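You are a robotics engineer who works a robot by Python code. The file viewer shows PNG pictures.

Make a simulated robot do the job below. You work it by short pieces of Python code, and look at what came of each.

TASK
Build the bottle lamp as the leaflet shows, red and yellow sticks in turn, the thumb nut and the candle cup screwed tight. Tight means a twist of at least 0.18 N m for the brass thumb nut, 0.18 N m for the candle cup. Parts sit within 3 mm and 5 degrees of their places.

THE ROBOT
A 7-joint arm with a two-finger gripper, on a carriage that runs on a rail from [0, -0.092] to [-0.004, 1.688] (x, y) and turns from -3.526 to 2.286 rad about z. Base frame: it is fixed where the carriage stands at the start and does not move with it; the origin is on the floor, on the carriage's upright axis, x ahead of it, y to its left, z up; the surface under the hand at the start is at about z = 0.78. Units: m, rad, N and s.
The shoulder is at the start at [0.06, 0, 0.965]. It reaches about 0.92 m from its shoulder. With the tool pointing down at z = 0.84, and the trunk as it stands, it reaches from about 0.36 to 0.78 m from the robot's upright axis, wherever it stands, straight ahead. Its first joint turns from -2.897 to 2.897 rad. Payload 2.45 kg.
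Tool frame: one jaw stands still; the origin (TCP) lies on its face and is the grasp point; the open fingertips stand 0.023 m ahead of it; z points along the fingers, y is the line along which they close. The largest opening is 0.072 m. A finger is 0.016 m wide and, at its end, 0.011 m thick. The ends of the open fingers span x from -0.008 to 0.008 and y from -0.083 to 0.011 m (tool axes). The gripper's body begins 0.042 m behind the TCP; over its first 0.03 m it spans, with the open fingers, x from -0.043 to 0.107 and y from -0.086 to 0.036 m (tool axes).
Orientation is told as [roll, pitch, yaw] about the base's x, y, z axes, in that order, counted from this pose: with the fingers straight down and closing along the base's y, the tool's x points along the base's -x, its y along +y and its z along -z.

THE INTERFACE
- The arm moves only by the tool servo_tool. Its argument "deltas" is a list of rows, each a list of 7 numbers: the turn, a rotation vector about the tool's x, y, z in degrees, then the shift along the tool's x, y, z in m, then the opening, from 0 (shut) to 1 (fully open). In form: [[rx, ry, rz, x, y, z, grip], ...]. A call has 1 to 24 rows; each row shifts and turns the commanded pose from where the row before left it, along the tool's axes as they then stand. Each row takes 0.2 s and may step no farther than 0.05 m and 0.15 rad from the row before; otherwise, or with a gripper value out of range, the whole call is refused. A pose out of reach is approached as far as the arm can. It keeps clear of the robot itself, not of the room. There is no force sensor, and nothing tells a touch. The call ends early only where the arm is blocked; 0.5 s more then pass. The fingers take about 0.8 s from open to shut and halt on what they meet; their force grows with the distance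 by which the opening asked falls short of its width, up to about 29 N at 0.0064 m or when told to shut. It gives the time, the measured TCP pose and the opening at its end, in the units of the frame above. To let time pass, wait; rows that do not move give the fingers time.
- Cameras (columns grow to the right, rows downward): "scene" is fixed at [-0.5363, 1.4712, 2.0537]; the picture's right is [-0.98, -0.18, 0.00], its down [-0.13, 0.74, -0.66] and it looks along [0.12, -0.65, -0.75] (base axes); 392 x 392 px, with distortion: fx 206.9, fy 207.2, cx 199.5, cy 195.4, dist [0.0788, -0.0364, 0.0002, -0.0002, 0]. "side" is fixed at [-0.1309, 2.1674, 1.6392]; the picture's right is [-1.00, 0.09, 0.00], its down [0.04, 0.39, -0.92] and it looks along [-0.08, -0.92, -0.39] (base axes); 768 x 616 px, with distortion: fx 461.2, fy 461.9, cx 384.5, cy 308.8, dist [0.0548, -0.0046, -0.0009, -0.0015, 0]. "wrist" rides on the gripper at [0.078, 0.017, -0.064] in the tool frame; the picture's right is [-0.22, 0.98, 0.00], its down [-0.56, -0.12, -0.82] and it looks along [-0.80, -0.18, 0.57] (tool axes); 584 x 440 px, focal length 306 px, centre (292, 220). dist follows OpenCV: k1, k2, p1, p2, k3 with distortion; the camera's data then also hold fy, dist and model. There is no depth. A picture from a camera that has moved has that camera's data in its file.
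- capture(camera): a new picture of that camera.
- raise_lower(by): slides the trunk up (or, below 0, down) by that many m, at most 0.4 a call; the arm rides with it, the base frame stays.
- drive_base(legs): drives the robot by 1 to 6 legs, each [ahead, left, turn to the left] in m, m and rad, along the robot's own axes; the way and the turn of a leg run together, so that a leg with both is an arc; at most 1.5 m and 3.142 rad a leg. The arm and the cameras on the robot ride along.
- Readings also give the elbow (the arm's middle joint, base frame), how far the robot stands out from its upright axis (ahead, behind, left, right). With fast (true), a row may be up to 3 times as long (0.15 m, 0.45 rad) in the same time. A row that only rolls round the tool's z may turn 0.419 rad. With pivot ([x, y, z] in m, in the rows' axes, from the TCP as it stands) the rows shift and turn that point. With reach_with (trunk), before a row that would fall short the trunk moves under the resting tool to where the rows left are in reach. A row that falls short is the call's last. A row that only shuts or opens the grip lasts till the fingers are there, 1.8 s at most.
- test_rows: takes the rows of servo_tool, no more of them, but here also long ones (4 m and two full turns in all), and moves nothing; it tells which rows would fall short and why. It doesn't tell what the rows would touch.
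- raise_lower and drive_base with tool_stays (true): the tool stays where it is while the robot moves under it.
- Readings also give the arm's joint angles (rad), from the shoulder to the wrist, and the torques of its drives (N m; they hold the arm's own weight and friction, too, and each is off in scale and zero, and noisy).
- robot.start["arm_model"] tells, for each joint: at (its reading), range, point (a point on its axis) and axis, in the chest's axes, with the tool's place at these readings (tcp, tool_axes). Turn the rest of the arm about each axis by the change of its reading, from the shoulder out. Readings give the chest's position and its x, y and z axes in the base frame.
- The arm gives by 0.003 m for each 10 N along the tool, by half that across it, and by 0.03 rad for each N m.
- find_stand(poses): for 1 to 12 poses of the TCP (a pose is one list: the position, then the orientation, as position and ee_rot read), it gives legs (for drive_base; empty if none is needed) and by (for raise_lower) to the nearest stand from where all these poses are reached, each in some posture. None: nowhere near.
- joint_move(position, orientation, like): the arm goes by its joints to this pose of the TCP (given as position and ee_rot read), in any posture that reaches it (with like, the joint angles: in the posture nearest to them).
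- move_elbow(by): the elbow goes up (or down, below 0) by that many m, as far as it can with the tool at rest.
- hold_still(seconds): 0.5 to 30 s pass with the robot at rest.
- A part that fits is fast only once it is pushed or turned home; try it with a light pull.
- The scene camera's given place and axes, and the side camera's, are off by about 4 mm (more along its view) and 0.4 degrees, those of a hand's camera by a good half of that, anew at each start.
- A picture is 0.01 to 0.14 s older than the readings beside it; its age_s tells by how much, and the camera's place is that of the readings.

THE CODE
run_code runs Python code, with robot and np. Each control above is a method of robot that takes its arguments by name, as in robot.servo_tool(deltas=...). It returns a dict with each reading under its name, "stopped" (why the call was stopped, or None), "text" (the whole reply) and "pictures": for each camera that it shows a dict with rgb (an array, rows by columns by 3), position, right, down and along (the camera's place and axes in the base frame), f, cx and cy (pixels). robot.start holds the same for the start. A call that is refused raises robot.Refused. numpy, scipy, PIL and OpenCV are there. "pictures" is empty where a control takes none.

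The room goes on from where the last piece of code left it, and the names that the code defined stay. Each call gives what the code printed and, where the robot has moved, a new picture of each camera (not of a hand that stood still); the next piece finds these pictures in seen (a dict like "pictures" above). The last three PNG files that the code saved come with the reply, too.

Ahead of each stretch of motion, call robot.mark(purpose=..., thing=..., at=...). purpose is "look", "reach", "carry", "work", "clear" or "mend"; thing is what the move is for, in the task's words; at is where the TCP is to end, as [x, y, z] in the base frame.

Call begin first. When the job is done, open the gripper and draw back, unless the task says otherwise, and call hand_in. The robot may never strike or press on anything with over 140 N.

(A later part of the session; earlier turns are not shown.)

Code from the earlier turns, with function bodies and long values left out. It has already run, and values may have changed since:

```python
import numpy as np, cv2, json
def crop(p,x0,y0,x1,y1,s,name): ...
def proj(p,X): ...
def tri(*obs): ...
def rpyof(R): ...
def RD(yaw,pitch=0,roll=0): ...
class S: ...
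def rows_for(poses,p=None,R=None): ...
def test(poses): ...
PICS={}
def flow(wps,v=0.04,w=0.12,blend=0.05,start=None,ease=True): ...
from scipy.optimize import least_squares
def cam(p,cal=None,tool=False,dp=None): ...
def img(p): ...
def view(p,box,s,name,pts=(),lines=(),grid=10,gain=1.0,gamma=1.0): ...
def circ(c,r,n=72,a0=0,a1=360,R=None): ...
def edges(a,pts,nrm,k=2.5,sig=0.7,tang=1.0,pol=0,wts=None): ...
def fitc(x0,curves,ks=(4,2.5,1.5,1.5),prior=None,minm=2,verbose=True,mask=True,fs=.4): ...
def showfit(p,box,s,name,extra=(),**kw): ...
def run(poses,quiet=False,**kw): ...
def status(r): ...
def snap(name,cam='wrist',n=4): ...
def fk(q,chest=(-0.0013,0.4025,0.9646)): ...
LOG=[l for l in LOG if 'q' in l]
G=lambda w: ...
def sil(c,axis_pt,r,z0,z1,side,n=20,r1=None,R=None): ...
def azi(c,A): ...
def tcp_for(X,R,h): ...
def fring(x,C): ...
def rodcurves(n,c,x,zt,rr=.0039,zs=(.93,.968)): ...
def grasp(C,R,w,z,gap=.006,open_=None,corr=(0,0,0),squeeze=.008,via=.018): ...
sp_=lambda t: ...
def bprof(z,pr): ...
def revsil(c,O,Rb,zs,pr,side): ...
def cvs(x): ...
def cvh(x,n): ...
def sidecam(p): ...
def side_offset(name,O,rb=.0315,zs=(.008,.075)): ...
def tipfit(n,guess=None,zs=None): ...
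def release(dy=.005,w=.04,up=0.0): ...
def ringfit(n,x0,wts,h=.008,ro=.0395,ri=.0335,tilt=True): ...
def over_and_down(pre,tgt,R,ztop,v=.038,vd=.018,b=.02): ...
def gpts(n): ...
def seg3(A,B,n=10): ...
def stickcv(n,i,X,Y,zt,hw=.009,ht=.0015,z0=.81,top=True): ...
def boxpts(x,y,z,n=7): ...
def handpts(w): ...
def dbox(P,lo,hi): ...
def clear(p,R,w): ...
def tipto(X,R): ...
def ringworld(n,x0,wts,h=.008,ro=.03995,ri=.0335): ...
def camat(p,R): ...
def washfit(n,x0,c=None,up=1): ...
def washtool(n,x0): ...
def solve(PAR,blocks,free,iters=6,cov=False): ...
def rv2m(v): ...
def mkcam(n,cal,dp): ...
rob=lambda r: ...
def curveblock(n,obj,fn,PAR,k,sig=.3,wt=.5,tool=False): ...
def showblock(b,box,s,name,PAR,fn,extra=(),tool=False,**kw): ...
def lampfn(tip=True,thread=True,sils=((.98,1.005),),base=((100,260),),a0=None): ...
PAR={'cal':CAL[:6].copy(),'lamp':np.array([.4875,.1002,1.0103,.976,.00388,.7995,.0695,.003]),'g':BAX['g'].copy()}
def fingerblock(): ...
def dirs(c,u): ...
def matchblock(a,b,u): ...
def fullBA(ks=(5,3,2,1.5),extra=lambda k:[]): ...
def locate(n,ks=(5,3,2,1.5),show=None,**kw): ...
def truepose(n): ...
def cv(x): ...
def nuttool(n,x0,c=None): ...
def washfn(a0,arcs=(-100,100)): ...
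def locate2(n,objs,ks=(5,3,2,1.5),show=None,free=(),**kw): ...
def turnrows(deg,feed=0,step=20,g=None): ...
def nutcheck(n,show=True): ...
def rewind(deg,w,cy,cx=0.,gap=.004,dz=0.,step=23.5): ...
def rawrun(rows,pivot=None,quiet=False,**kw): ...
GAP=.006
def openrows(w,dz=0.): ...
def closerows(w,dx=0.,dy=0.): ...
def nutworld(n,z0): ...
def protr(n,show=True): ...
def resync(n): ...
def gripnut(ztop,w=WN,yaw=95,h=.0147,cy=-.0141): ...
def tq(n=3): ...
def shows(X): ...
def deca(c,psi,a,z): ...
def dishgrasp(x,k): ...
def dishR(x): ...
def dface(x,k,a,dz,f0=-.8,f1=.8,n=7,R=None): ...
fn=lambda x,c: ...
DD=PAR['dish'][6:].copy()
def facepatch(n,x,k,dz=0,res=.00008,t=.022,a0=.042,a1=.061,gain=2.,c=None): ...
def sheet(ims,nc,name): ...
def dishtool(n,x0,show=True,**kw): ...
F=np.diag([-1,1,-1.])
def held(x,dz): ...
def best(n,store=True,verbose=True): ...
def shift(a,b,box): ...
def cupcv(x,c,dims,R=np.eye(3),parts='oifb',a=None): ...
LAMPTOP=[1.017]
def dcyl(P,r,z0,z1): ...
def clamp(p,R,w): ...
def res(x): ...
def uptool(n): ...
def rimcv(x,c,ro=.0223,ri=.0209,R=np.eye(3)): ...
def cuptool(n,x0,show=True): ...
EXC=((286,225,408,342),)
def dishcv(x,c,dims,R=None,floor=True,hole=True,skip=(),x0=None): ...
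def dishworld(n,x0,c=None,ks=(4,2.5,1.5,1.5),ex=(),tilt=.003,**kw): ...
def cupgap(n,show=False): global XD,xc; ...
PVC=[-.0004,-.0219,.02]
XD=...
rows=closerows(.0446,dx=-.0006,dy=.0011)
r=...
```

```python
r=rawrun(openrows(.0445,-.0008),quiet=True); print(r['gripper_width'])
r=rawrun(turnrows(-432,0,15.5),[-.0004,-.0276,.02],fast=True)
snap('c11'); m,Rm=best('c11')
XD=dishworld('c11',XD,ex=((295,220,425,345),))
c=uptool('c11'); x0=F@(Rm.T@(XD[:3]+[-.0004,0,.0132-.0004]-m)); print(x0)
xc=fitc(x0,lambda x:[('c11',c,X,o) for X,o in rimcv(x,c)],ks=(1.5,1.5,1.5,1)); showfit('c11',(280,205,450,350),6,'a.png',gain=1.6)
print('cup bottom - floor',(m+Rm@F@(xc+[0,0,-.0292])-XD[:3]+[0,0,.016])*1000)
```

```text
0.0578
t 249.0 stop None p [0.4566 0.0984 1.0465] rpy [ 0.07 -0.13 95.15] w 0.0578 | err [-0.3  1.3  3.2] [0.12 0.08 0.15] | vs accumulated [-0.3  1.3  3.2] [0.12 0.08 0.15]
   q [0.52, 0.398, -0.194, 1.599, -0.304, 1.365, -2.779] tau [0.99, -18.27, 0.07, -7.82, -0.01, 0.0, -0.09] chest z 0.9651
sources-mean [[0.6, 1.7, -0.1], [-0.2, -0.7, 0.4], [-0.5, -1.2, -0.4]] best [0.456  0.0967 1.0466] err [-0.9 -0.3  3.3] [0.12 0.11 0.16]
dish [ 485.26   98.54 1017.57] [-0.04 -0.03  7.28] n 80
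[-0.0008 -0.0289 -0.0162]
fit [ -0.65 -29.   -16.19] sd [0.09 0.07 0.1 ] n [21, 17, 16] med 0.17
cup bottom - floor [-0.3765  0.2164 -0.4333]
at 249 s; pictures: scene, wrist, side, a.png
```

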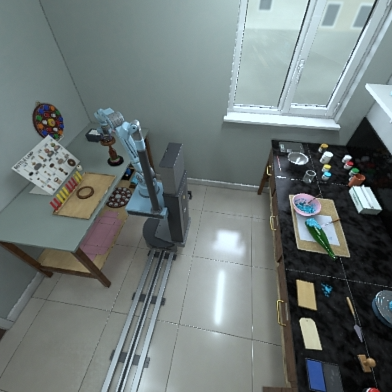

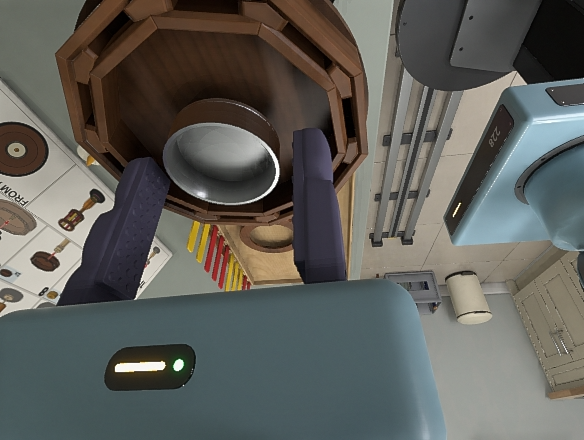

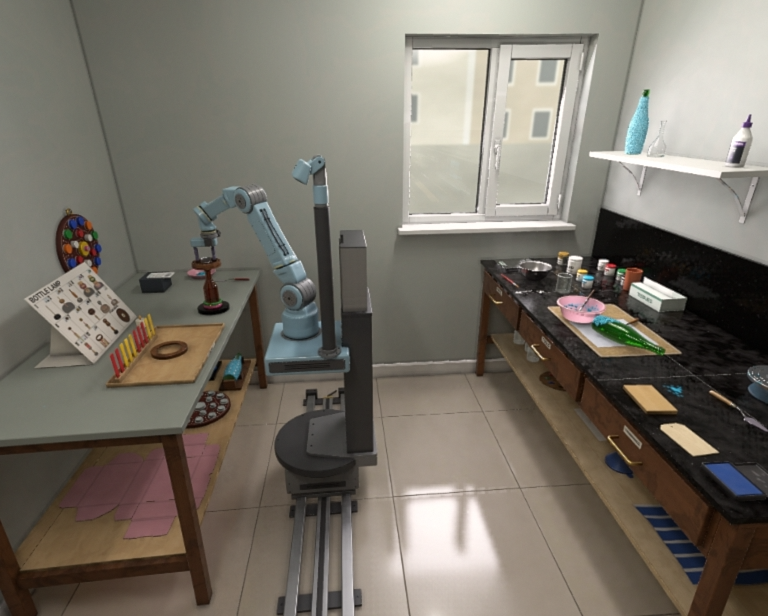

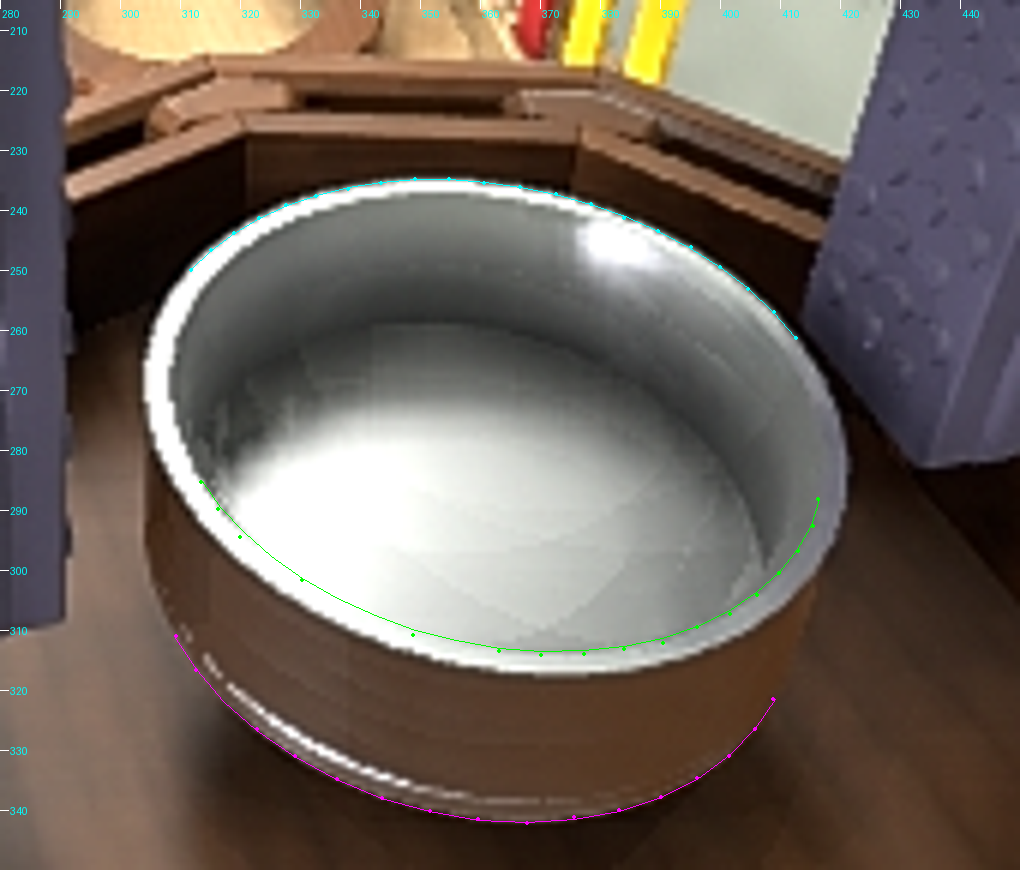

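```python
rows=closerows(.0446,dx=.0008,dy=-.0008); rows[0][5]=.004
r=rawrun(rows); turned=0; PVC=[0,-.0217,.02]
if .042<r['gripper_width']<.047:
    while turned<400 and not r['stopped']:
        r=rawrun([[0,0,8.3,0,0,.000029,S.g]]*4,PVC,quiet=True); turned+=33.2; print(round(turned),r['joint torques'],r['position'],round(np.degrees(r['ee_rot'][2]-rpyof(S.R)[2]),2))
        if r['joint torques'][6]>.12:
            v=tq(2); print(v)
            if np.mean(v[1:])>.08: break
    status(r); snap('c12'); best('c12'); xc=np.array([.0003,-.0217,-.0125]); cupgap('c12',True)
```

```text
t 250.2 stop None p [0.4624 0.0963 1.0423] rpy [ 0.02 -0.22 94.64] w 0.0444 | err [-1.4 -0.6  3. ] [ 0.22  0.04 -0.36] | vs accumulated [-1.4 -0.6  3. ] [ 0.22  0.04 -0.36]
   q [0.515, 0.415, -0.192, 1.585, -0.3, 1.361, -2.761] tau [0.66, -19.28, 0.25, -7.17, 0.13, 0.16, -0.11] chest z 0.9652
33 [0.37, -19.28, -1.21, -8.68, 0.19, -0.52, 0.03] [0.4639, 0.1087, 1.0425] -0.38
66 [0.6, -18.37, -1.33, -9.04, 0.0, -0.47, -0.02] [0.4739, 0.1177, 1.0418] -0.35
100 [0.99, -19.44, -2.9, -7.73, -0.44, -0.78, -0.07] [0.4854, 0.1203, 1.0422] -0.1
133 [1.72, -20.48, -4.07, -8.47, -0.29, -0.64, -0.02] [0.4983, 0.1159, 1.0418] -0.36
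166 [2.48, -20.71, -5.87, -7.56, -0.73, -0.34, -0.01] [0.5049, 0.1059, 1.041] -0.39
199 [3.11, -21.6, -6.65, -6.66, -0.63, -0.3, -0.05] [0.5072, 0.0942, 1.041] -0.08
232 [2.21, -21.46, -7.48, -4.92, -0.82, -0.36, -0.06] [0.5014, 0.0815, 1.0408] -0.63
266 [0.51, -22.63, -8.63, -4.84, -0.2, 0.29, 0.0] [0.4873, 0.0742, 1.0411] -0.03
299 [1.93, -20.71, -8.72, -3.72, -0.25, 0.11, 0.34] [0.475, 0.0777, 1.042] 0.22
[0.34, 0.28, 0.29]
t 262.0 stop None p [0.4741 0.0797 1.0418] rpy [ -0.1    0.08 156.16] w 0.0432 | err [-2.6  0.8  3.6] [ 0.06 -0.12 -0.04] | vs accumulated [-2.6  0.8  3.6] [ 0.06 -0.12 -0.04]
   q [-0.084, 1.005, -1.599, 1.504, 0.349, 1.997, 1.449] tau [1.93, -20.71, -8.72, -3.72, -0.25, 0.11, 0.34] chest z 0.9652
sources-mean [[-0.9, 1.2, -0.0], [0.1, -0.7, 0.2], [1.0, -0.6, -0.2]] best [0.4749 0.0784 1.0418] err [-1.7 -0.4  3.6] [ 0.08 -0.14  0.07]
fit [  0.03 -22.08 -12.5 ] sd [0.11 0.06 0.12] n [15, 14, 4] med 0.21
dish [ 484.94   98.48 1017.53] [0.48 0.39 8.32] n 44
cup bottom - dish floor centre [-1.05  0.24 -1.35]
at 263 s; pictures: scene, wrist, side, a.png
```

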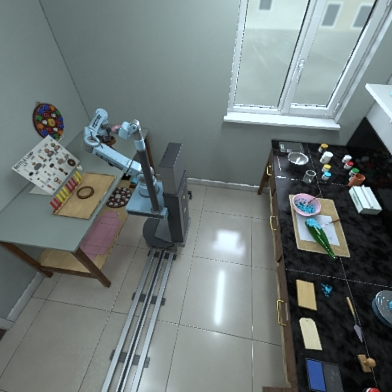

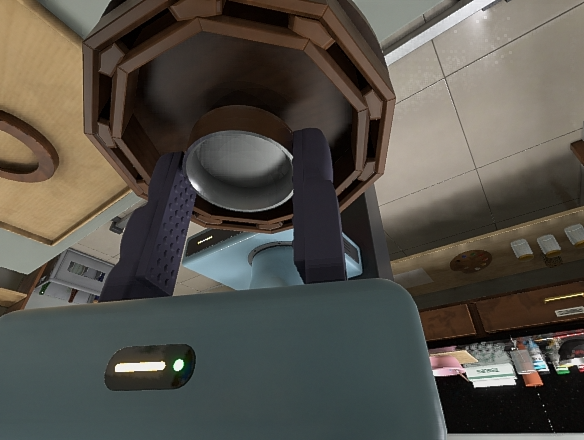

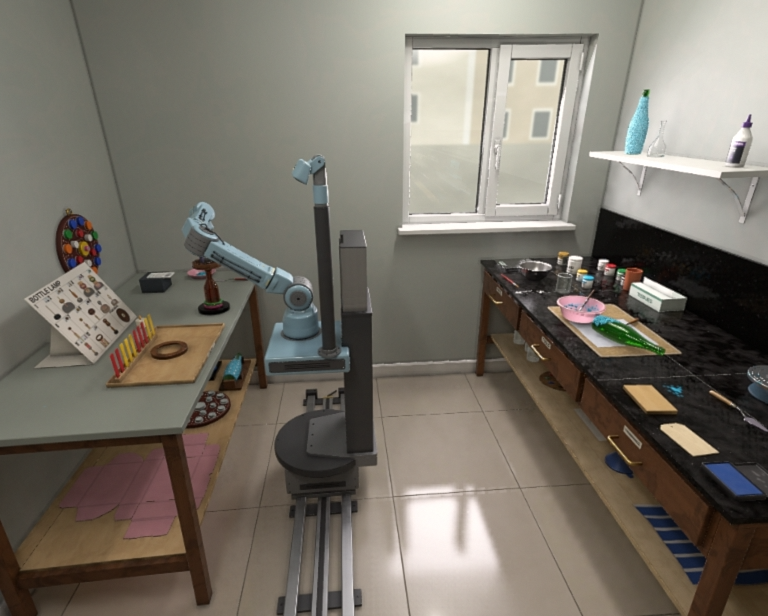

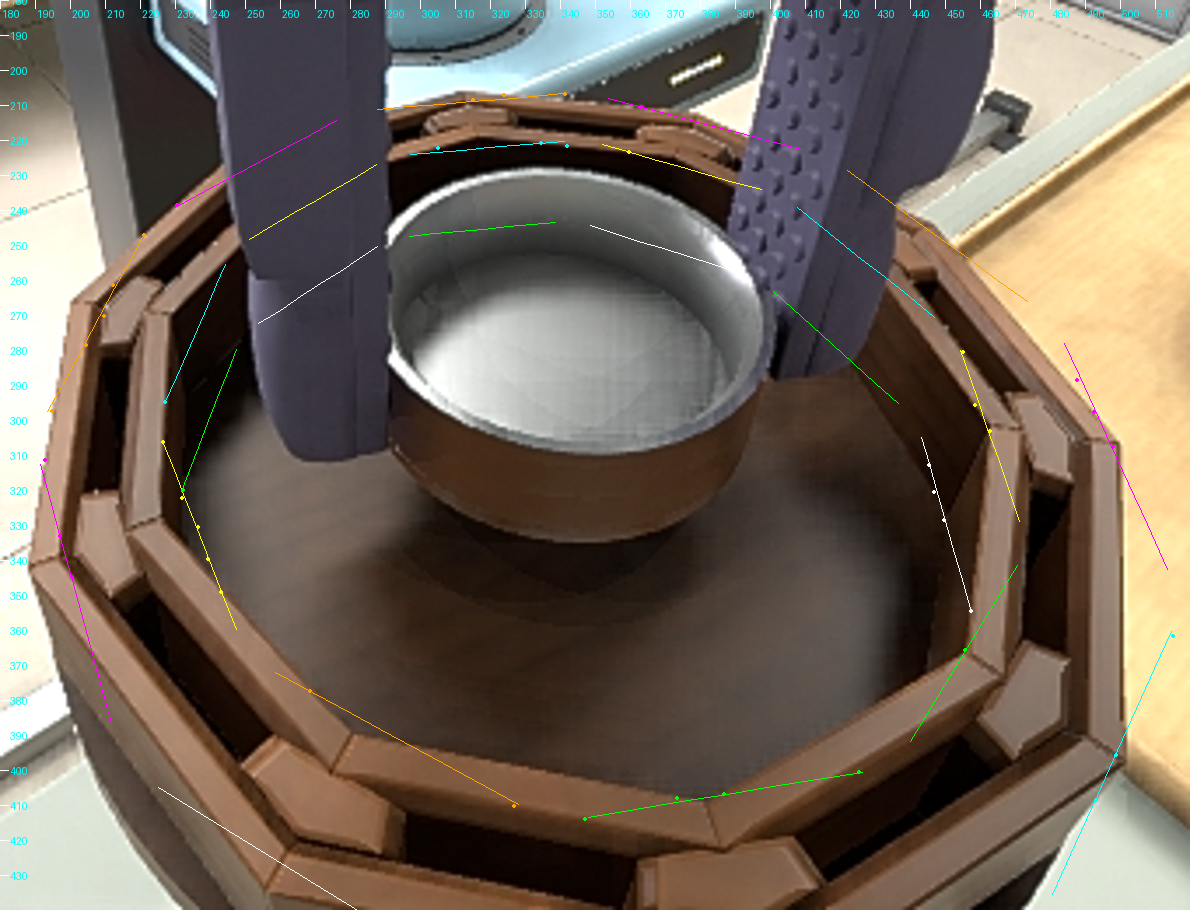

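```python
def dishsearch(n,x0,ex=(),rng=range(-18,18,3),**kw):
    bestc=None; c=cam(n)
    for d in rng:
        x=np.array(x0,float); x[5]+=np.radians(d); sc=0
        for X,o in dishcv(x,c,DD,hole=False,floor=False):
            uv=proj(c,X); t=np.gradient(uv,axis=0); t/=np.linalg.norm(t,axis=1)[:,None]; e,mm,ok=edges(img(n),uv,np.stack([-t[:,1],t[:,0]],1),k=2.5); sc+=(np.minimum(mm,15)*ok).sum()
        if bestc is None or sc>bestc[0]: bestc=(sc,x)
    return dishworld(n,bestc[1],ex=ex,**kw)
XD=dishsearch('c12',[.4853,.0986,1.0175,0,0,np.radians(-6)],ex=EXC); showfit('c12',(180,180,520,440),3.5,'a.png',gain=1.6)
snap('s_c12','side',n=8)
print(shift('s_h3','s_c12',(192,303,234,320)))
sheet([crop(PICS[n],185,255,245,320,10,'c.png') for n in ['s_h3','s_c12']],2,'b.png')
```

```text
dish [ 485.13   98.68 1018.7 ] [-0.03 -0.02 -4.07] n 47
[ 0.61 -0.18]
at 263 s; pictures: a.png, c.png, b.png
```

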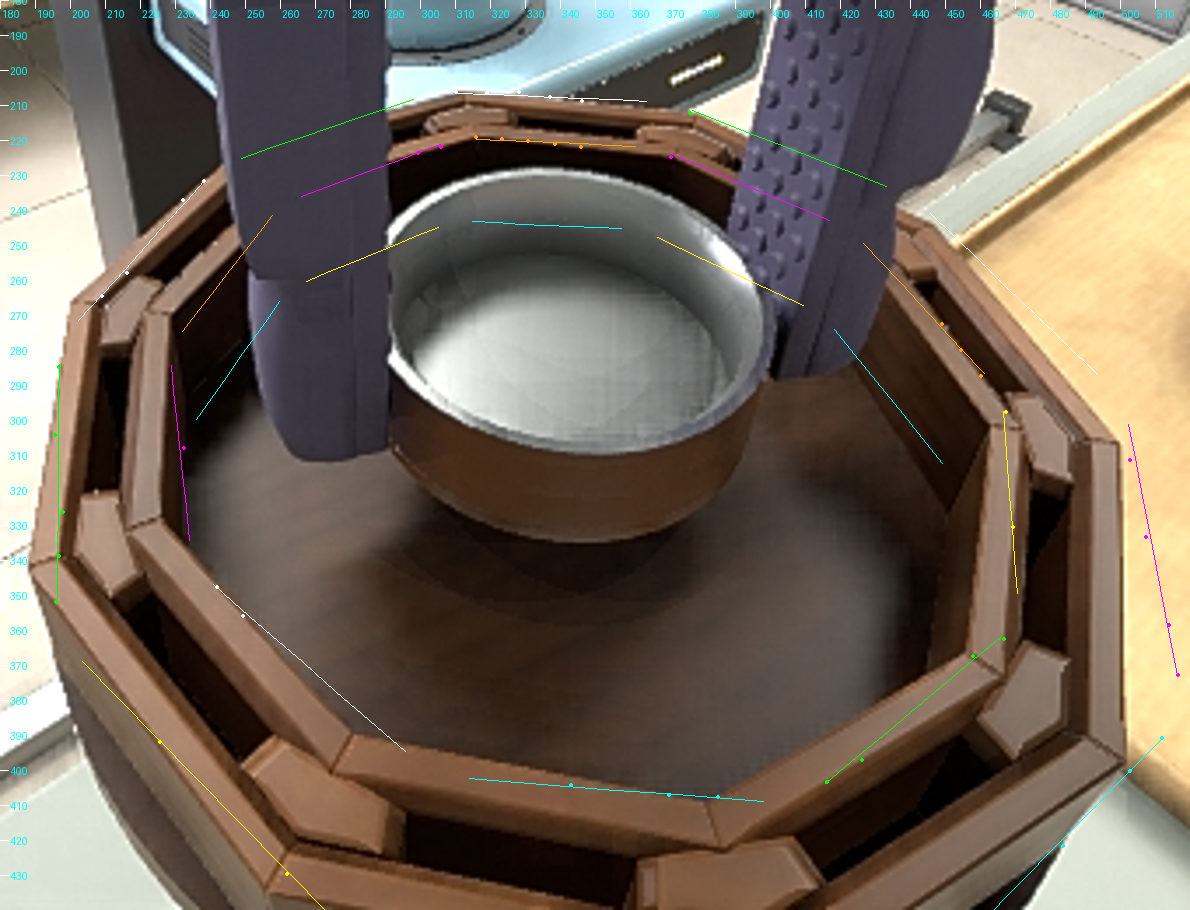

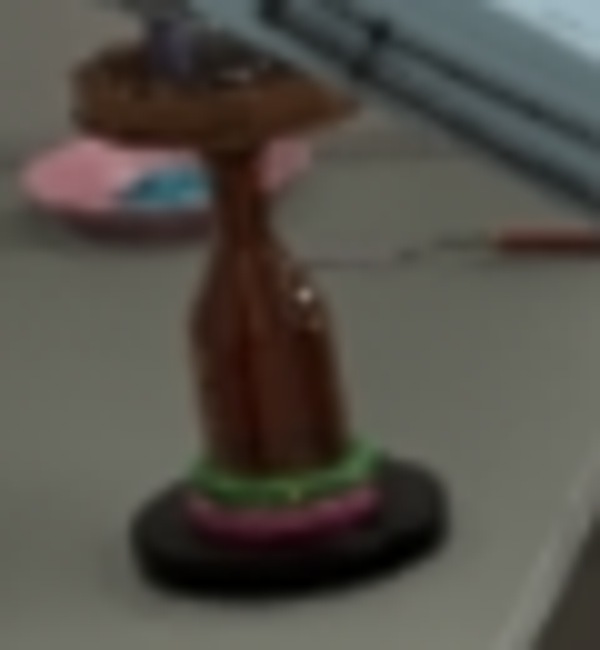

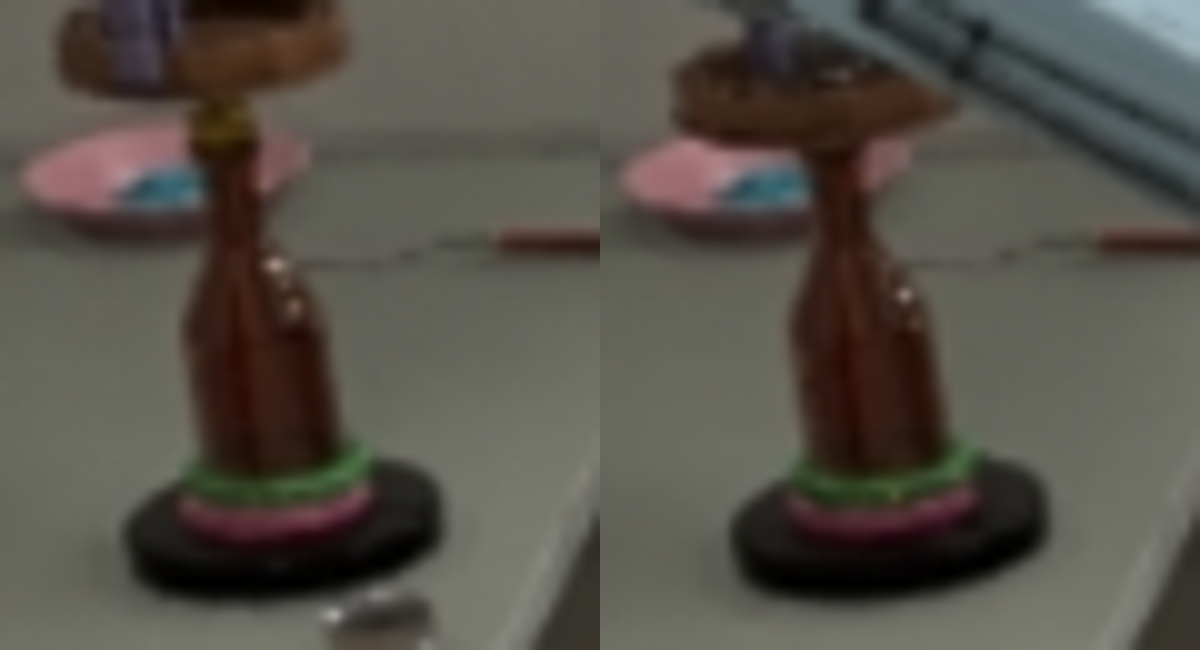

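```python
def dishcorners(n,o,i,x0):
    c=cam(n)
    def res(x):
        out=[]
        for P,Q in ((deca(x,x[3],DD[0],x[2]),o),(deca(x,x[3],DD[1],x[2]),i)):
            uv=proj(c,P)
            for q in Q: d=uv-q; out.append(d[np.argmin((d**2).sum(1))])
        return np.concatenate(out)
    s=min((least_squares(res,[*x0[:3],p0],x_scale=1e-3,loss='soft_l1') for p0 in np.radians([-12,0,12])),key=lambda s:s.cost); print(s.x,np.abs(s.fun).mean())
    return np.array([*s.x[:3],0,0,s.x[3]])
XD=dishcorners('c12',[(187.5,341),(257,432),(501,396.5),(499,306),(443,245),(377,211.5),(313,207),(200.5,265.5)],[(225,328),(279.5,389.5),(381,409.5),(455,366),(462,300.5),(229,269)],XD)
g=cupgap('c12',True)
```

```text
[0.4823 0.0983 1.0172 0.446 ] 0.7963407757796779
fit [  0.02 -22.07 -12.51] sd [0.1  0.06 0.12] n [15, 13, 4] med 0.21
dish [ 482.82   98.07 1017.54] [-0.06 -0.15 25.4 ] n 98
cup bottom - dish floor centre [ 1.06  0.64 -1.37]
at 263 s; pictures: a.png
```

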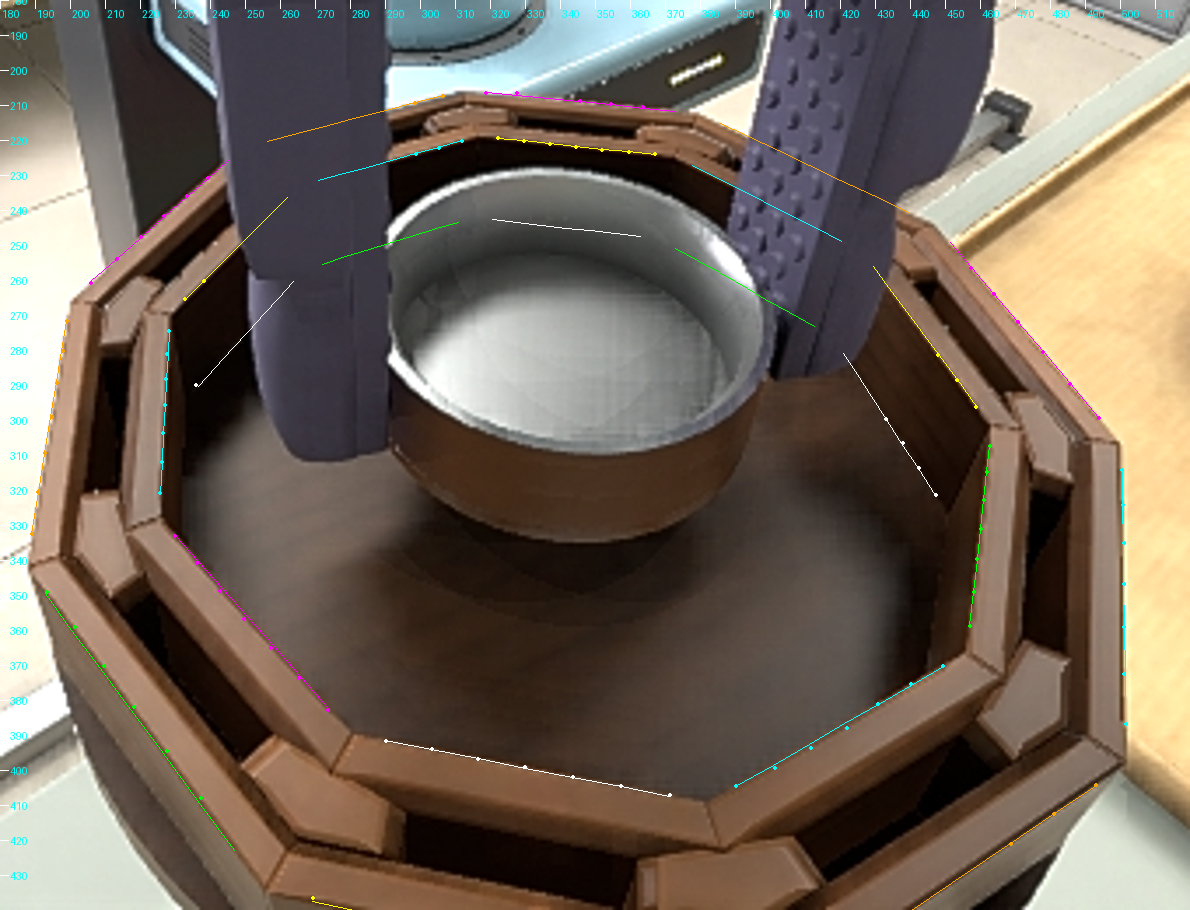

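```python
def design(q):
    p,R,J,pt=fk(q); rows=[]
    for i in (4,5,6):
        a=J[3:,i]; g=np.array([0,0,1.])
        # gravity of hand: first moment in tool axes (3) about the joint point, plus offset
        r=[a@np.cross(R[:,k],g) for k in range(3)]+[a@np.cross(p-pt[i],g)]+[a@np.cross(pt[5]-pt[4],g)*(i==4)]+[float(i==k) for k in (4,5,6)]
        rows.append(r)
    return np.array(rows),p,R,J,pt
A=[];b=[];T=[]
for l in LOG:
    A_,p,R,J,pt=design(l['q']); A.append(A_); b.append(l['tau'][4:7]); T.append(l['t'])
A=np.array(A); b=np.array(b); T=np.array(T)
free=~(((T>100)&(T<180))|((T>205)&(T<224))|((T>225)&(T<248))|(T>250))
s=least_squares(lambda x:(A[free]@x-b[free]).ravel(),np.zeros(8),loss='soft_l1',f_scale=.1); XG=s.x; print(XG,(A[free]@XG-b[free]).std(0),free.sum())
def wrench(q,tau,pv):
    A_,p,R,J,pt=design(q); e=np.array(tau[4:7])-A_@XG; P=p+R@pv
    M=np.array([[*np.cross(J[3:,i],P-pt[i])[:2],J[5,i]] for i in (4,5,6)])
    return np.linalg.solve(M,e)
for l in LOG:
    if 170<l['t']<180 or l['t']>205: print(l['t'],l['tau'][4:],wrench(l['q'],l['tau'],[0,-.014,.02] if l['t']<180 else PVC).round(2))
```

```text
[    0.047     -0.075    777.2525 -4274.8734 -1641.5036    -0.1535     0.0161    -0.0189] [0.0889 0.1177 0.0484] 46
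170.1 [-0.66, -0.32, 0.01] [-1.76 -2.1  -0.06]
171.4 [-0.52, -0.33, 0.05] [-1.13 -2.37 -0.11]
172.6 [0.03, 0.49, 0.2] [ 0.24  1.62 -0.2 ]
173.9 [-0.35, 0.11, 0.05] [-1.32  0.27 -0.08]
175.0 [-0.23, 0.35, 0.36] [-0.87  0.73 -0.39]
177.1 [0.02, 0.49, 0.47] [ 0.4   0.65 -0.48]
205.5 [-0.06, -0.09, -0.02] [-0.04 -0.18  0.  ]
205.9 [-0.11, -0.33, -0.05] [ 0.7  -1.29  0.06]
210.8 [-0.9, -0.86, -0.12] [-1.61 -4.57  0.01]
215.6 [-0.12, 0.0, -0.02] [-0.19 -0.64  0.01]
217.4 [-0.02, -0.23, 0.02] [ 0.6  -5.67  0.05]
224.8 [-0.06, 0.0, -0.04] [-0.42  0.34  0.01]
225.9 [-0.36, 0.27, -0.02] [-3.25  0.6  -0.02]
228.9 [-0.67, -0.25, 0.0] [-1.8  -1.72  0.02]
240.5 [-0.15, 0.07, -0.08] [0.51 0.82 0.04]
249.0 [-0.01, 0.0, -0.09] [-0.16  0.61  0.06]
250.2 [0.13, 0.16, -0.11] [-0.17  1.7   0.05]
262.0 [-0.25, 0.11, 0.34] [-0.8  -0.74 -0.37]
at 263 s; pictures: none, as the robot has not moved
```

```python
ROD=np.array([.4838,.0987,1.011]); PAR['lamp'][:2]=ROD[:2]
ims=[]
for n in ['h3','h5','c3','c8','b2','p1','g3','n13']:
    u=proj(cam(n),[0.743,0.26,0.805]); ims.append(view(n,(u[0]-35,u[1]-35,u[0]+35,u[1]+35),5,None,gain=1.1))
sheet(ims,4,'a.png')
```

```text
at 263 s; pictures: a.png
```

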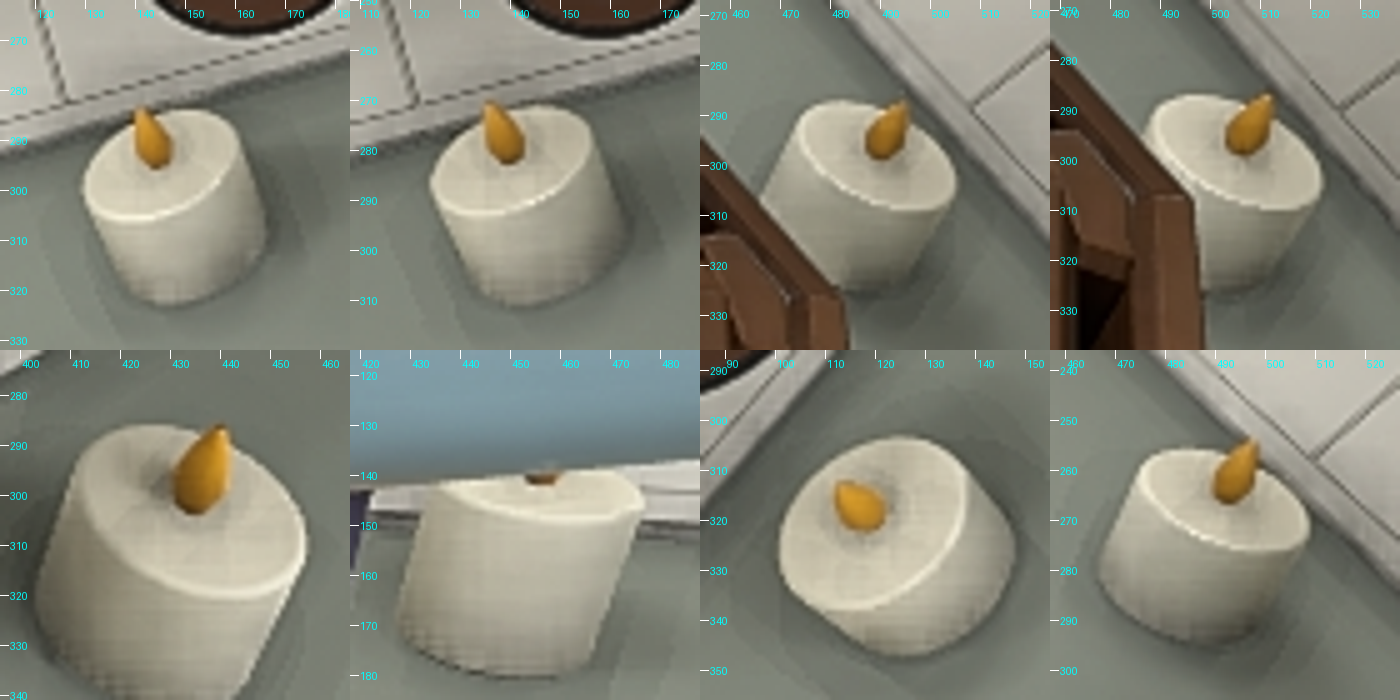

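```python
def candlecv(x,c,r,h,a=None,sils=True,bottom=True):
    a=azi(c,x) if a is None else a; X=np.array(x[:3]); o=dict(mask=False)
    out=[(circ(X,r,8,a+100,a+150),o),(circ(X,r,8,a+210,a+260),o)]
    if sils: out+=[(sil(c,X,r,X[2]-h+.004,X[2]-.003,s_,8),o) for s_ in (1,-1)]
    if bottom: out.append((circ(X-[0,0,h],r,12,a-75,a+75),o))
    return out
X=tri([(cam(n),u,v) for n,u,v in [('h3',143,295),('c3',488,298),('b2',435,302),('g3',118,320),('n13',492,266)]]) if False else None
def res(x): return np.concatenate([proj(cam(n),x)-[u,v] for n,u,v in [('h3',143.5,294.5),('c3',488,297.5),('b2',434.5,302),('g3',119,320),('n13',492,265.5)]])
s=least_squares(res,[.743,.26,.815]); print(s.x,s.fun.round(1))
x=fitc(np.r_[s.x,.019],lambda x:[(n,cam(n),X,o) for n in ['h3','h5','b2','g3','n13','h4'] for X,o in candlecv(x,cam(n),x[3],x[2]-.7805)],ks=(3,2,1.5,1.5))
CAN=x.copy(); ims=[]
for n in ['h3','h5','b2','g3','n13','h4']:
    u=proj(cam(n),[0.743,0.26,0.805]); ims.append(showfit(n,(u[0]-35,u[1]-35,u[0]+35,u[1]+40),5,None,gain=1.1))
sheet(ims,3,'a.png')
s=least_squares(lambda x:np.concatenate([proj(cam(n),x)-[u,v] for n,u,v in [('h3',141,283),('c3',493,287),('b2',440.5,286),('g3',112,312.5),('n13',497.5,253.5)]]),[.743,.26,.83]); print('flame tip',s.x)
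```

```text
[0.7406 0.2618 0.8141] [ 1.3 -0.2  1.4 -0.2  0.6  0.8 -0.7  1.3  0.2 -0.4]
fit [741.68 261.24 812.51  18.66] sd [0.08 0.05 0.16 0.06] n [9, 9, 8, 8, 12, 9, 9, 8, 8, 13, 9, 9, 8, 8, 10, 8, 2, 0, 7, 9, 9, 9, 4, 8, 12, 9, 9, 7, 8, 13] med 0.3
flame tip [0.7407 0.2614 0.8336]
at 263 s; pictures: a.png
```

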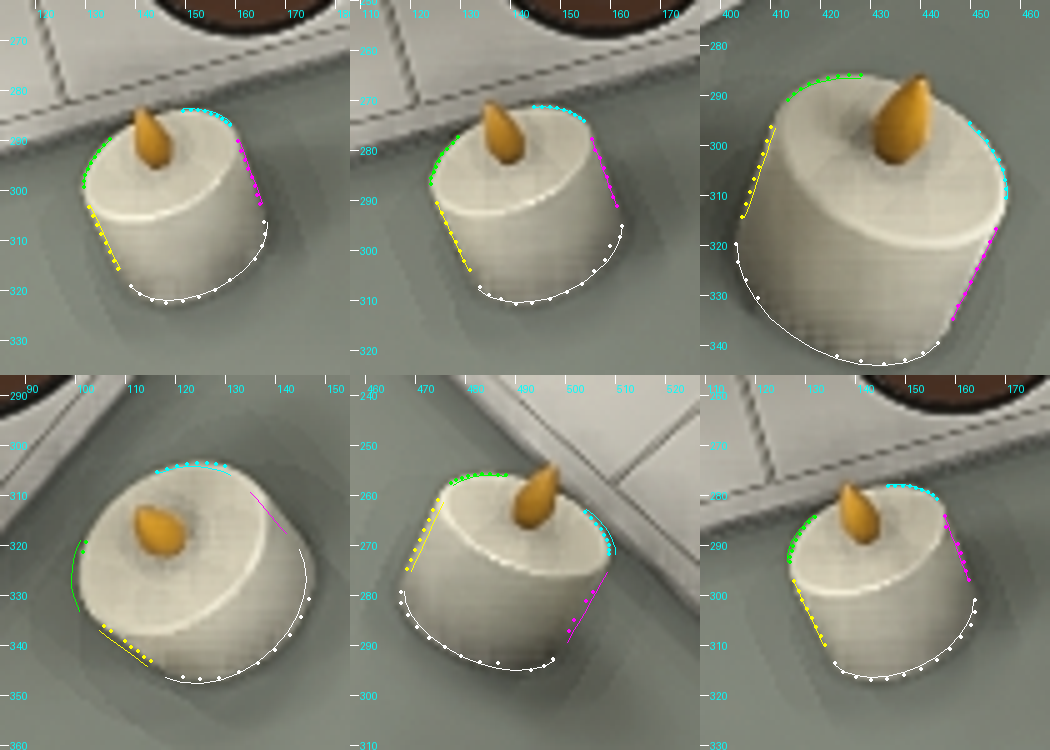

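```python
LAMPTOP[0]=1.03
WK=2*.0187; Rk=RD(-35); hovk=np.array([.7415,.2613,.8128+.023+.012])+Rk@[0,WK/2+GAP,0]
m,Rm=truepose('c12'); 
pre=[(S.p+[0,0,.001],S.R,G(.05)),(S.p+[0,0,.001]+S.R@[0,.005,0],S.R,G(.056))]
ps=flow([dict(p=pre[-1][0]+[0,0,.04],b=.012),dict(p=[.60,.17,1.075],R=RD(-135),g=G(.052),b=.06),dict(p=hovk+[-.012,-.008,.09],R=RD(-55),g=G(.0505),b=.05),dict(p=hovk,R=Rk)],v=.036,w=.146,start=pre[-1])
print(len(ps))
for p,R,g in ps: print(p.round(3),np.degrees(rpyof(R)).round(0),clamp(p,R,g*.072),clear(p,R,g*.072))
print(clear(hovk-[0,0,.026],Rk,.05))
S0=(S.p.copy(),S.R.copy()); print(robot.test_rows(deltas=rows_for(ps[:23]+[(hovk-[0,0,.026],Rk,.5)] if len(ps)>23 else ps+[(hovk-[0,0,.026],Rk,.5)]))['text'])
```

```text
23
[0.475 0.074 1.057] [  0.   0. 156.] 0.0035 (np.float64(0.3135), np.float64(0.4012))
[0.483 0.081 1.079] [  0.   0. 161.] 0.0259 (np.float64(0.3164), np.float64(0.3888))
[0.498 0.092 1.078] [  0.   0. 169.] 0.0255 (np.float64(0.3034), np.float64(0.371))
[0.512 0.103 1.078] [  0.   0. 177.] 0.025 (np.float64(0.2916), np.float64(0.3666))
[0.527 0.114 1.077] [   0.    0. -175.] 0.0245 (np.float64(0.281), np.float64(0.361))
[0.542 0.125 1.077] [   0.    0. -167.] 0.024 (np.float64(0.2716), np.float64(0.2938))
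[0.556 0.137 1.076] [   0.    0. -159.] 0.0253 (np.float64(0.263), np.float64(0.2766))
[0.571 0.148 1.075] [   0.    0. -151.] 0.0356 (np.float64(0.2546), np.float64(0.2608))
[0.585 0.159 1.071] [   0.    0. -143.] 0.0499 (np.float64(0.2456), np.float64(0.2497))
[0.6   0.17  1.065] [   0.    0. -135.] 0.0635 (np.float64(0.2359), np.float64(0.2395))
[0.615 0.18  1.057] [   0.    0. -127.] 0.0723 (np.float64(0.2253), np.float64(0.2298))
[0.629 0.191 1.047] [   0.    0. -119.] 0.0801 (np.float64(0.2137), np.float64(0.2205))
[0.643 0.201 1.033] [   0.    0. -111.] 0.0817 (np.float64(0.201), np.float64(0.2114))
[0.658 0.212 1.02 ] [   0.    0. -103.] 0.0809 (np.float64(0.1851), np.float64(0.2032))
[0.672 0.222 1.006] [  0.   0. -95.] 0.0852 (np.float64(0.1681), np.float64(0.1878))
[0.687 0.233 0.992] [  0.   0. -87.] 0.0949 (np.float64(0.152), np.float64(0.1685))
[0.701 0.243 0.978] [  0.   0. -79.] 0.1091 (np.float64(0.1367), np.float64(0.1484))
[0.716 0.253 0.964] [  0.   0. -71.] 0.1259 (np.float64(0.122), np.float64(0.1285))
[0.729 0.263 0.948] [  0.   0. -63.] 0.144 (np.float64(0.1057), np.float64(0.1087))
[0.74  0.271 0.927] [  0.   0. -54.] 0.1595 (np.float64(0.0862), np.float64(0.0886))
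[0.749 0.277 0.899] [  0.   0. -46.] 0.1684 (np.float64(0.0623), np.float64(0.0678))
[0.753 0.28  0.865] [  0.   0. -39.] 0.1808 (np.float64(0.0406), np.float64(0.0474))
[0.756 0.282 0.848] [  0.   0. -35.] 0.1897 (np.float64(0.0369), np.float64(0.0373))
(np.float64(0.0369), np.float64(0.0243))
every row is in reach
at 263 s; pictures: scene, wrist, side
```

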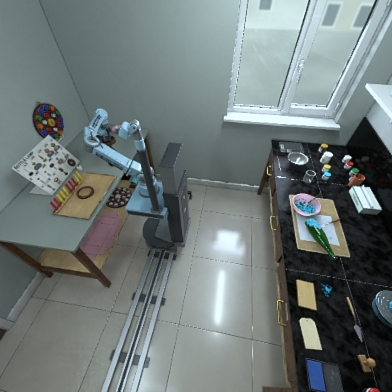

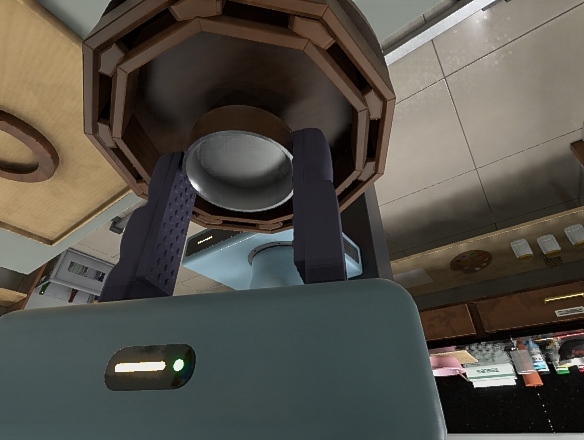

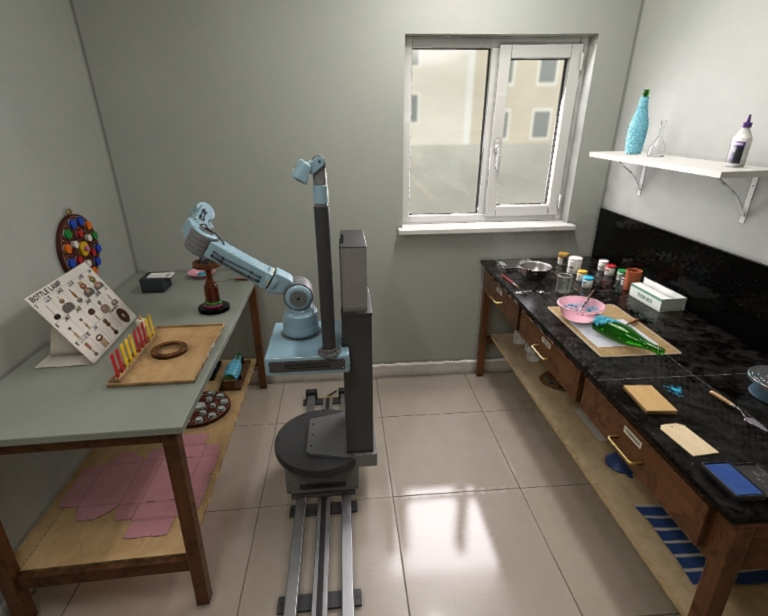

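```python
robot.mark(purpose="clear",thing="candle cup",at=[0.476,0.075,1.08])
run(pre,quiet=True)
robot.mark(purpose="reach",thing="candle",at=[float(v) for v in hovk-[0,0,.026]])
r=run(ps); snap('k1'); m,Rm=best('k1'); print(r['elbow'])
c=cam('k1')
x=fitc(CAN[:3],lambda x:[('k1',c,X,o) for X,o in candlecv(x,c,.0187,.0323)],ks=(8,4,2,1.5),prior=lambda x:[(x[2]-.8128)/.001])
showfit('k1',(270,230,430,400),5,'a.png',gain=1.1)
```

```text
t 269.6 stop None p [0.7556 0.2796 0.8506] rpy [  0.18   0.   -35.05] w 0.0512 | err [-0.1 -2.   2.8] [ 0.15 -0.1  -0.05] | vs accumulated [-0.1 -2.   2.8] [ 0.15 -0.1  -0.05]
   q [-0.017, 1.208, -0.635, 0.737, 0.145, 1.58, -0.26] tau [0.34, -30.93, -3.31, -5.88, -0.21, 0.02, 0.02] chest z 0.9651
sources-mean [[0.7, -0.5, -0.2], [-0.5, 0.3, 0.6], [-0.2, 0.2, -0.5]] best [0.7549 0.28   0.8508] err [-0.8 -1.5  3. ] [ 0.17 -0.13 -0.13]
[0.4512, 0.3878, 1.0793]
fit [741.76 261.04 813.29] sd [0.08 0.13 0.17] n [9, 9, 8, 8, 13] med 0.29
at 270 s; pictures: scene, wrist, side, a.png
```

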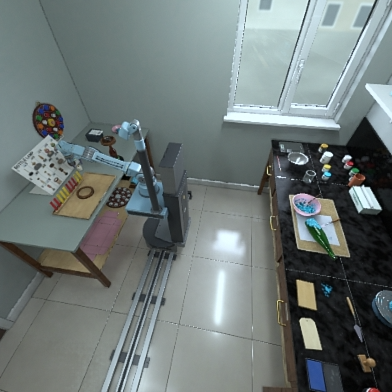

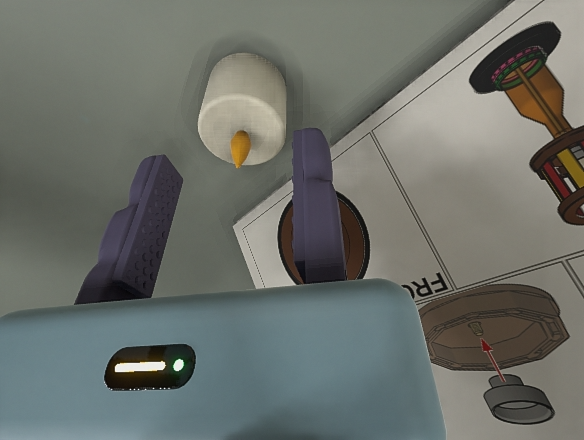

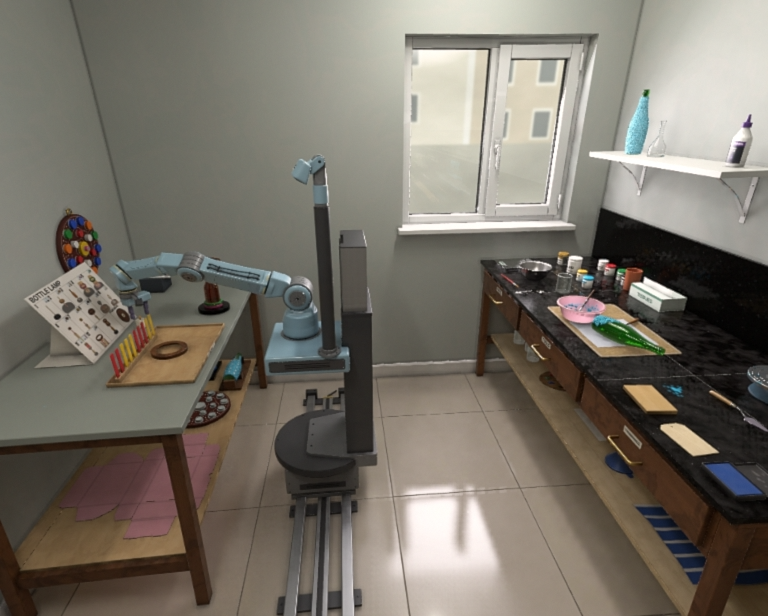

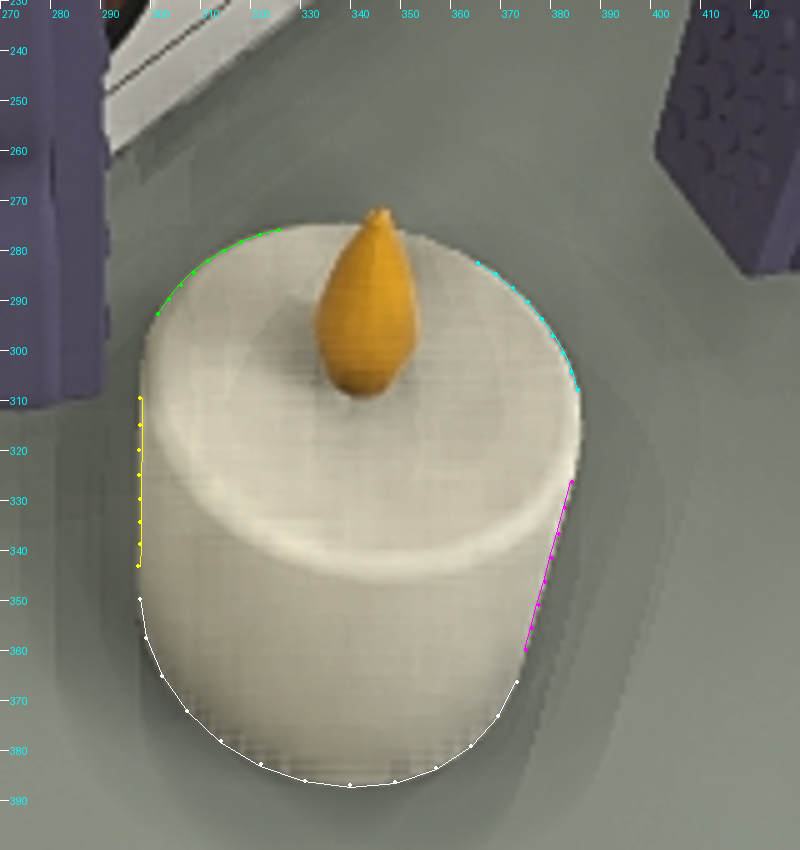

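```python
CAN=np.r_[x,.0187]; resync('k1')
ps=grasp(CAN,Rk,WK,CAN[2]-.013+.023,open_=.0505,via=.012)
r=run(ps); snap('k2'); best('k2')
def cantool(n,x0,show=True):
    c=uptool(n); a=azi(c,x0)
    cv=lambda x:[(circ(x,.0187,8,a+125,a+160),dict(mask=False)),(circ(x,.0187,8,a+200,a+235),dict(mask=False)),(circ(np.array(x)-[0,0,.0323],.0187,12,a-60,a+75),dict(mask=False)),(sil(c,x,.0187,x[2]-.029,x[2]-.02,1,6),dict(mask=False))]
    x=fitc(x0,lambda x:[(n,c,X,o) for X,o in cv(x)],ks=(4,2,1.5),prior=lambda x:[(x[1]+.0185)/.0004,(x[2]-x0[2])/.002])
    if show: showfit(n,(270,190,430,360),5,'a.png',gain=1.1)
    return x
xk=cantool('k2',[0,-.0185,-.010])
if .035<r['gripper_width']<.040:
    hk=F@(xk-[0,0,.0325]); RL=RD(-66); tgt=tcp_for([ROD[0],ROD[1],1.0293+.006],RL,hk)
    ps=over_and_down([dict(p=S.p+[0,0,.05],R=RD(-37),b=.03),dict(p=[.66,.21,1.04],R=RD(-50),b=.08),dict(p=[.58,.155,tgt[2]+.028],R=RD(-60),b=.04)],tgt,RL,tgt[2]+.028,v=.04,b=.018)
    print([(clamp(p,R,.038),round(dcyl(circ(p+R@hk,.019),.0604,.995,1.03),3)) for p,R,g in ps],[clear(p,R,.038) for p,R,g in ps[:4]]); test(ps)
```

```text
t 271.4 stop None p [0.7526 0.2755 0.8242] rpy [  0.09  -0.02 -35.33] w 0.0361 | err [-0.2 -1.3  0.9] [ 0.07 -0.07 -0.33] | vs accumulated [-0.2 -1.3  0.9] [ 0.07 -0.07 -0.33]
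   q [-0.016, 1.23, -0.621, 0.771, 0.173, 1.51, -0.248] tau [0.68, -30.54, -3.08, -6.61, -0.22, 0.12, -0.07] chest z 0.9651
sources-mean [[0.3, -0.3, -0.3], [-0.7, -0.3, 0.6], [0.5, 0.7, -0.3]] best [0.7523 0.2758 0.8245] err [-0.5 -1.1  1.2] [ 0.08 -0.1  -0.29]
fit [ -0.34 -17.95 -11.09] sd [0.1  0.08 0.12] n [8, 9, 12, 6] med 0.13
[(np.float64(0.1842), np.float64(0.299)), (np.float64(0.167), np.float64(0.269)), (np.float64(0.1414), np.float64(0.233)), (np.float64(0.119), np.float64(0.197)), (np.float64(0.0968), np.float64(0.163)), (np.float64(0.0771), np.float64(0.131)), (np.float64(0.0713), np.float64(0.101)), (np.float64(0.0529), np.float64(0.072)), (np.float64(0.0409), np.float64(0.042)), (np.float64(0.0509), np.float64(0.03)), (np.float64(0.0539), np.float64(0.033)), (np.float64(0.0505), np.float64(0.03)), (np.float64(0.0319), np.float64(0.011)), (np.float64(0.0259), np.float64(0.005))] [(np.float64(0.0377), np.float64(0.0373)), (np.float64(0.0488), np.float64(0.0617)), (np.float64(0.0739), np.float64(0.0929)), (np.float64(0.1055), np.float64(0.1247))]
every row is in reach
at 271 s; pictures: scene, wrist, side, a.png
```

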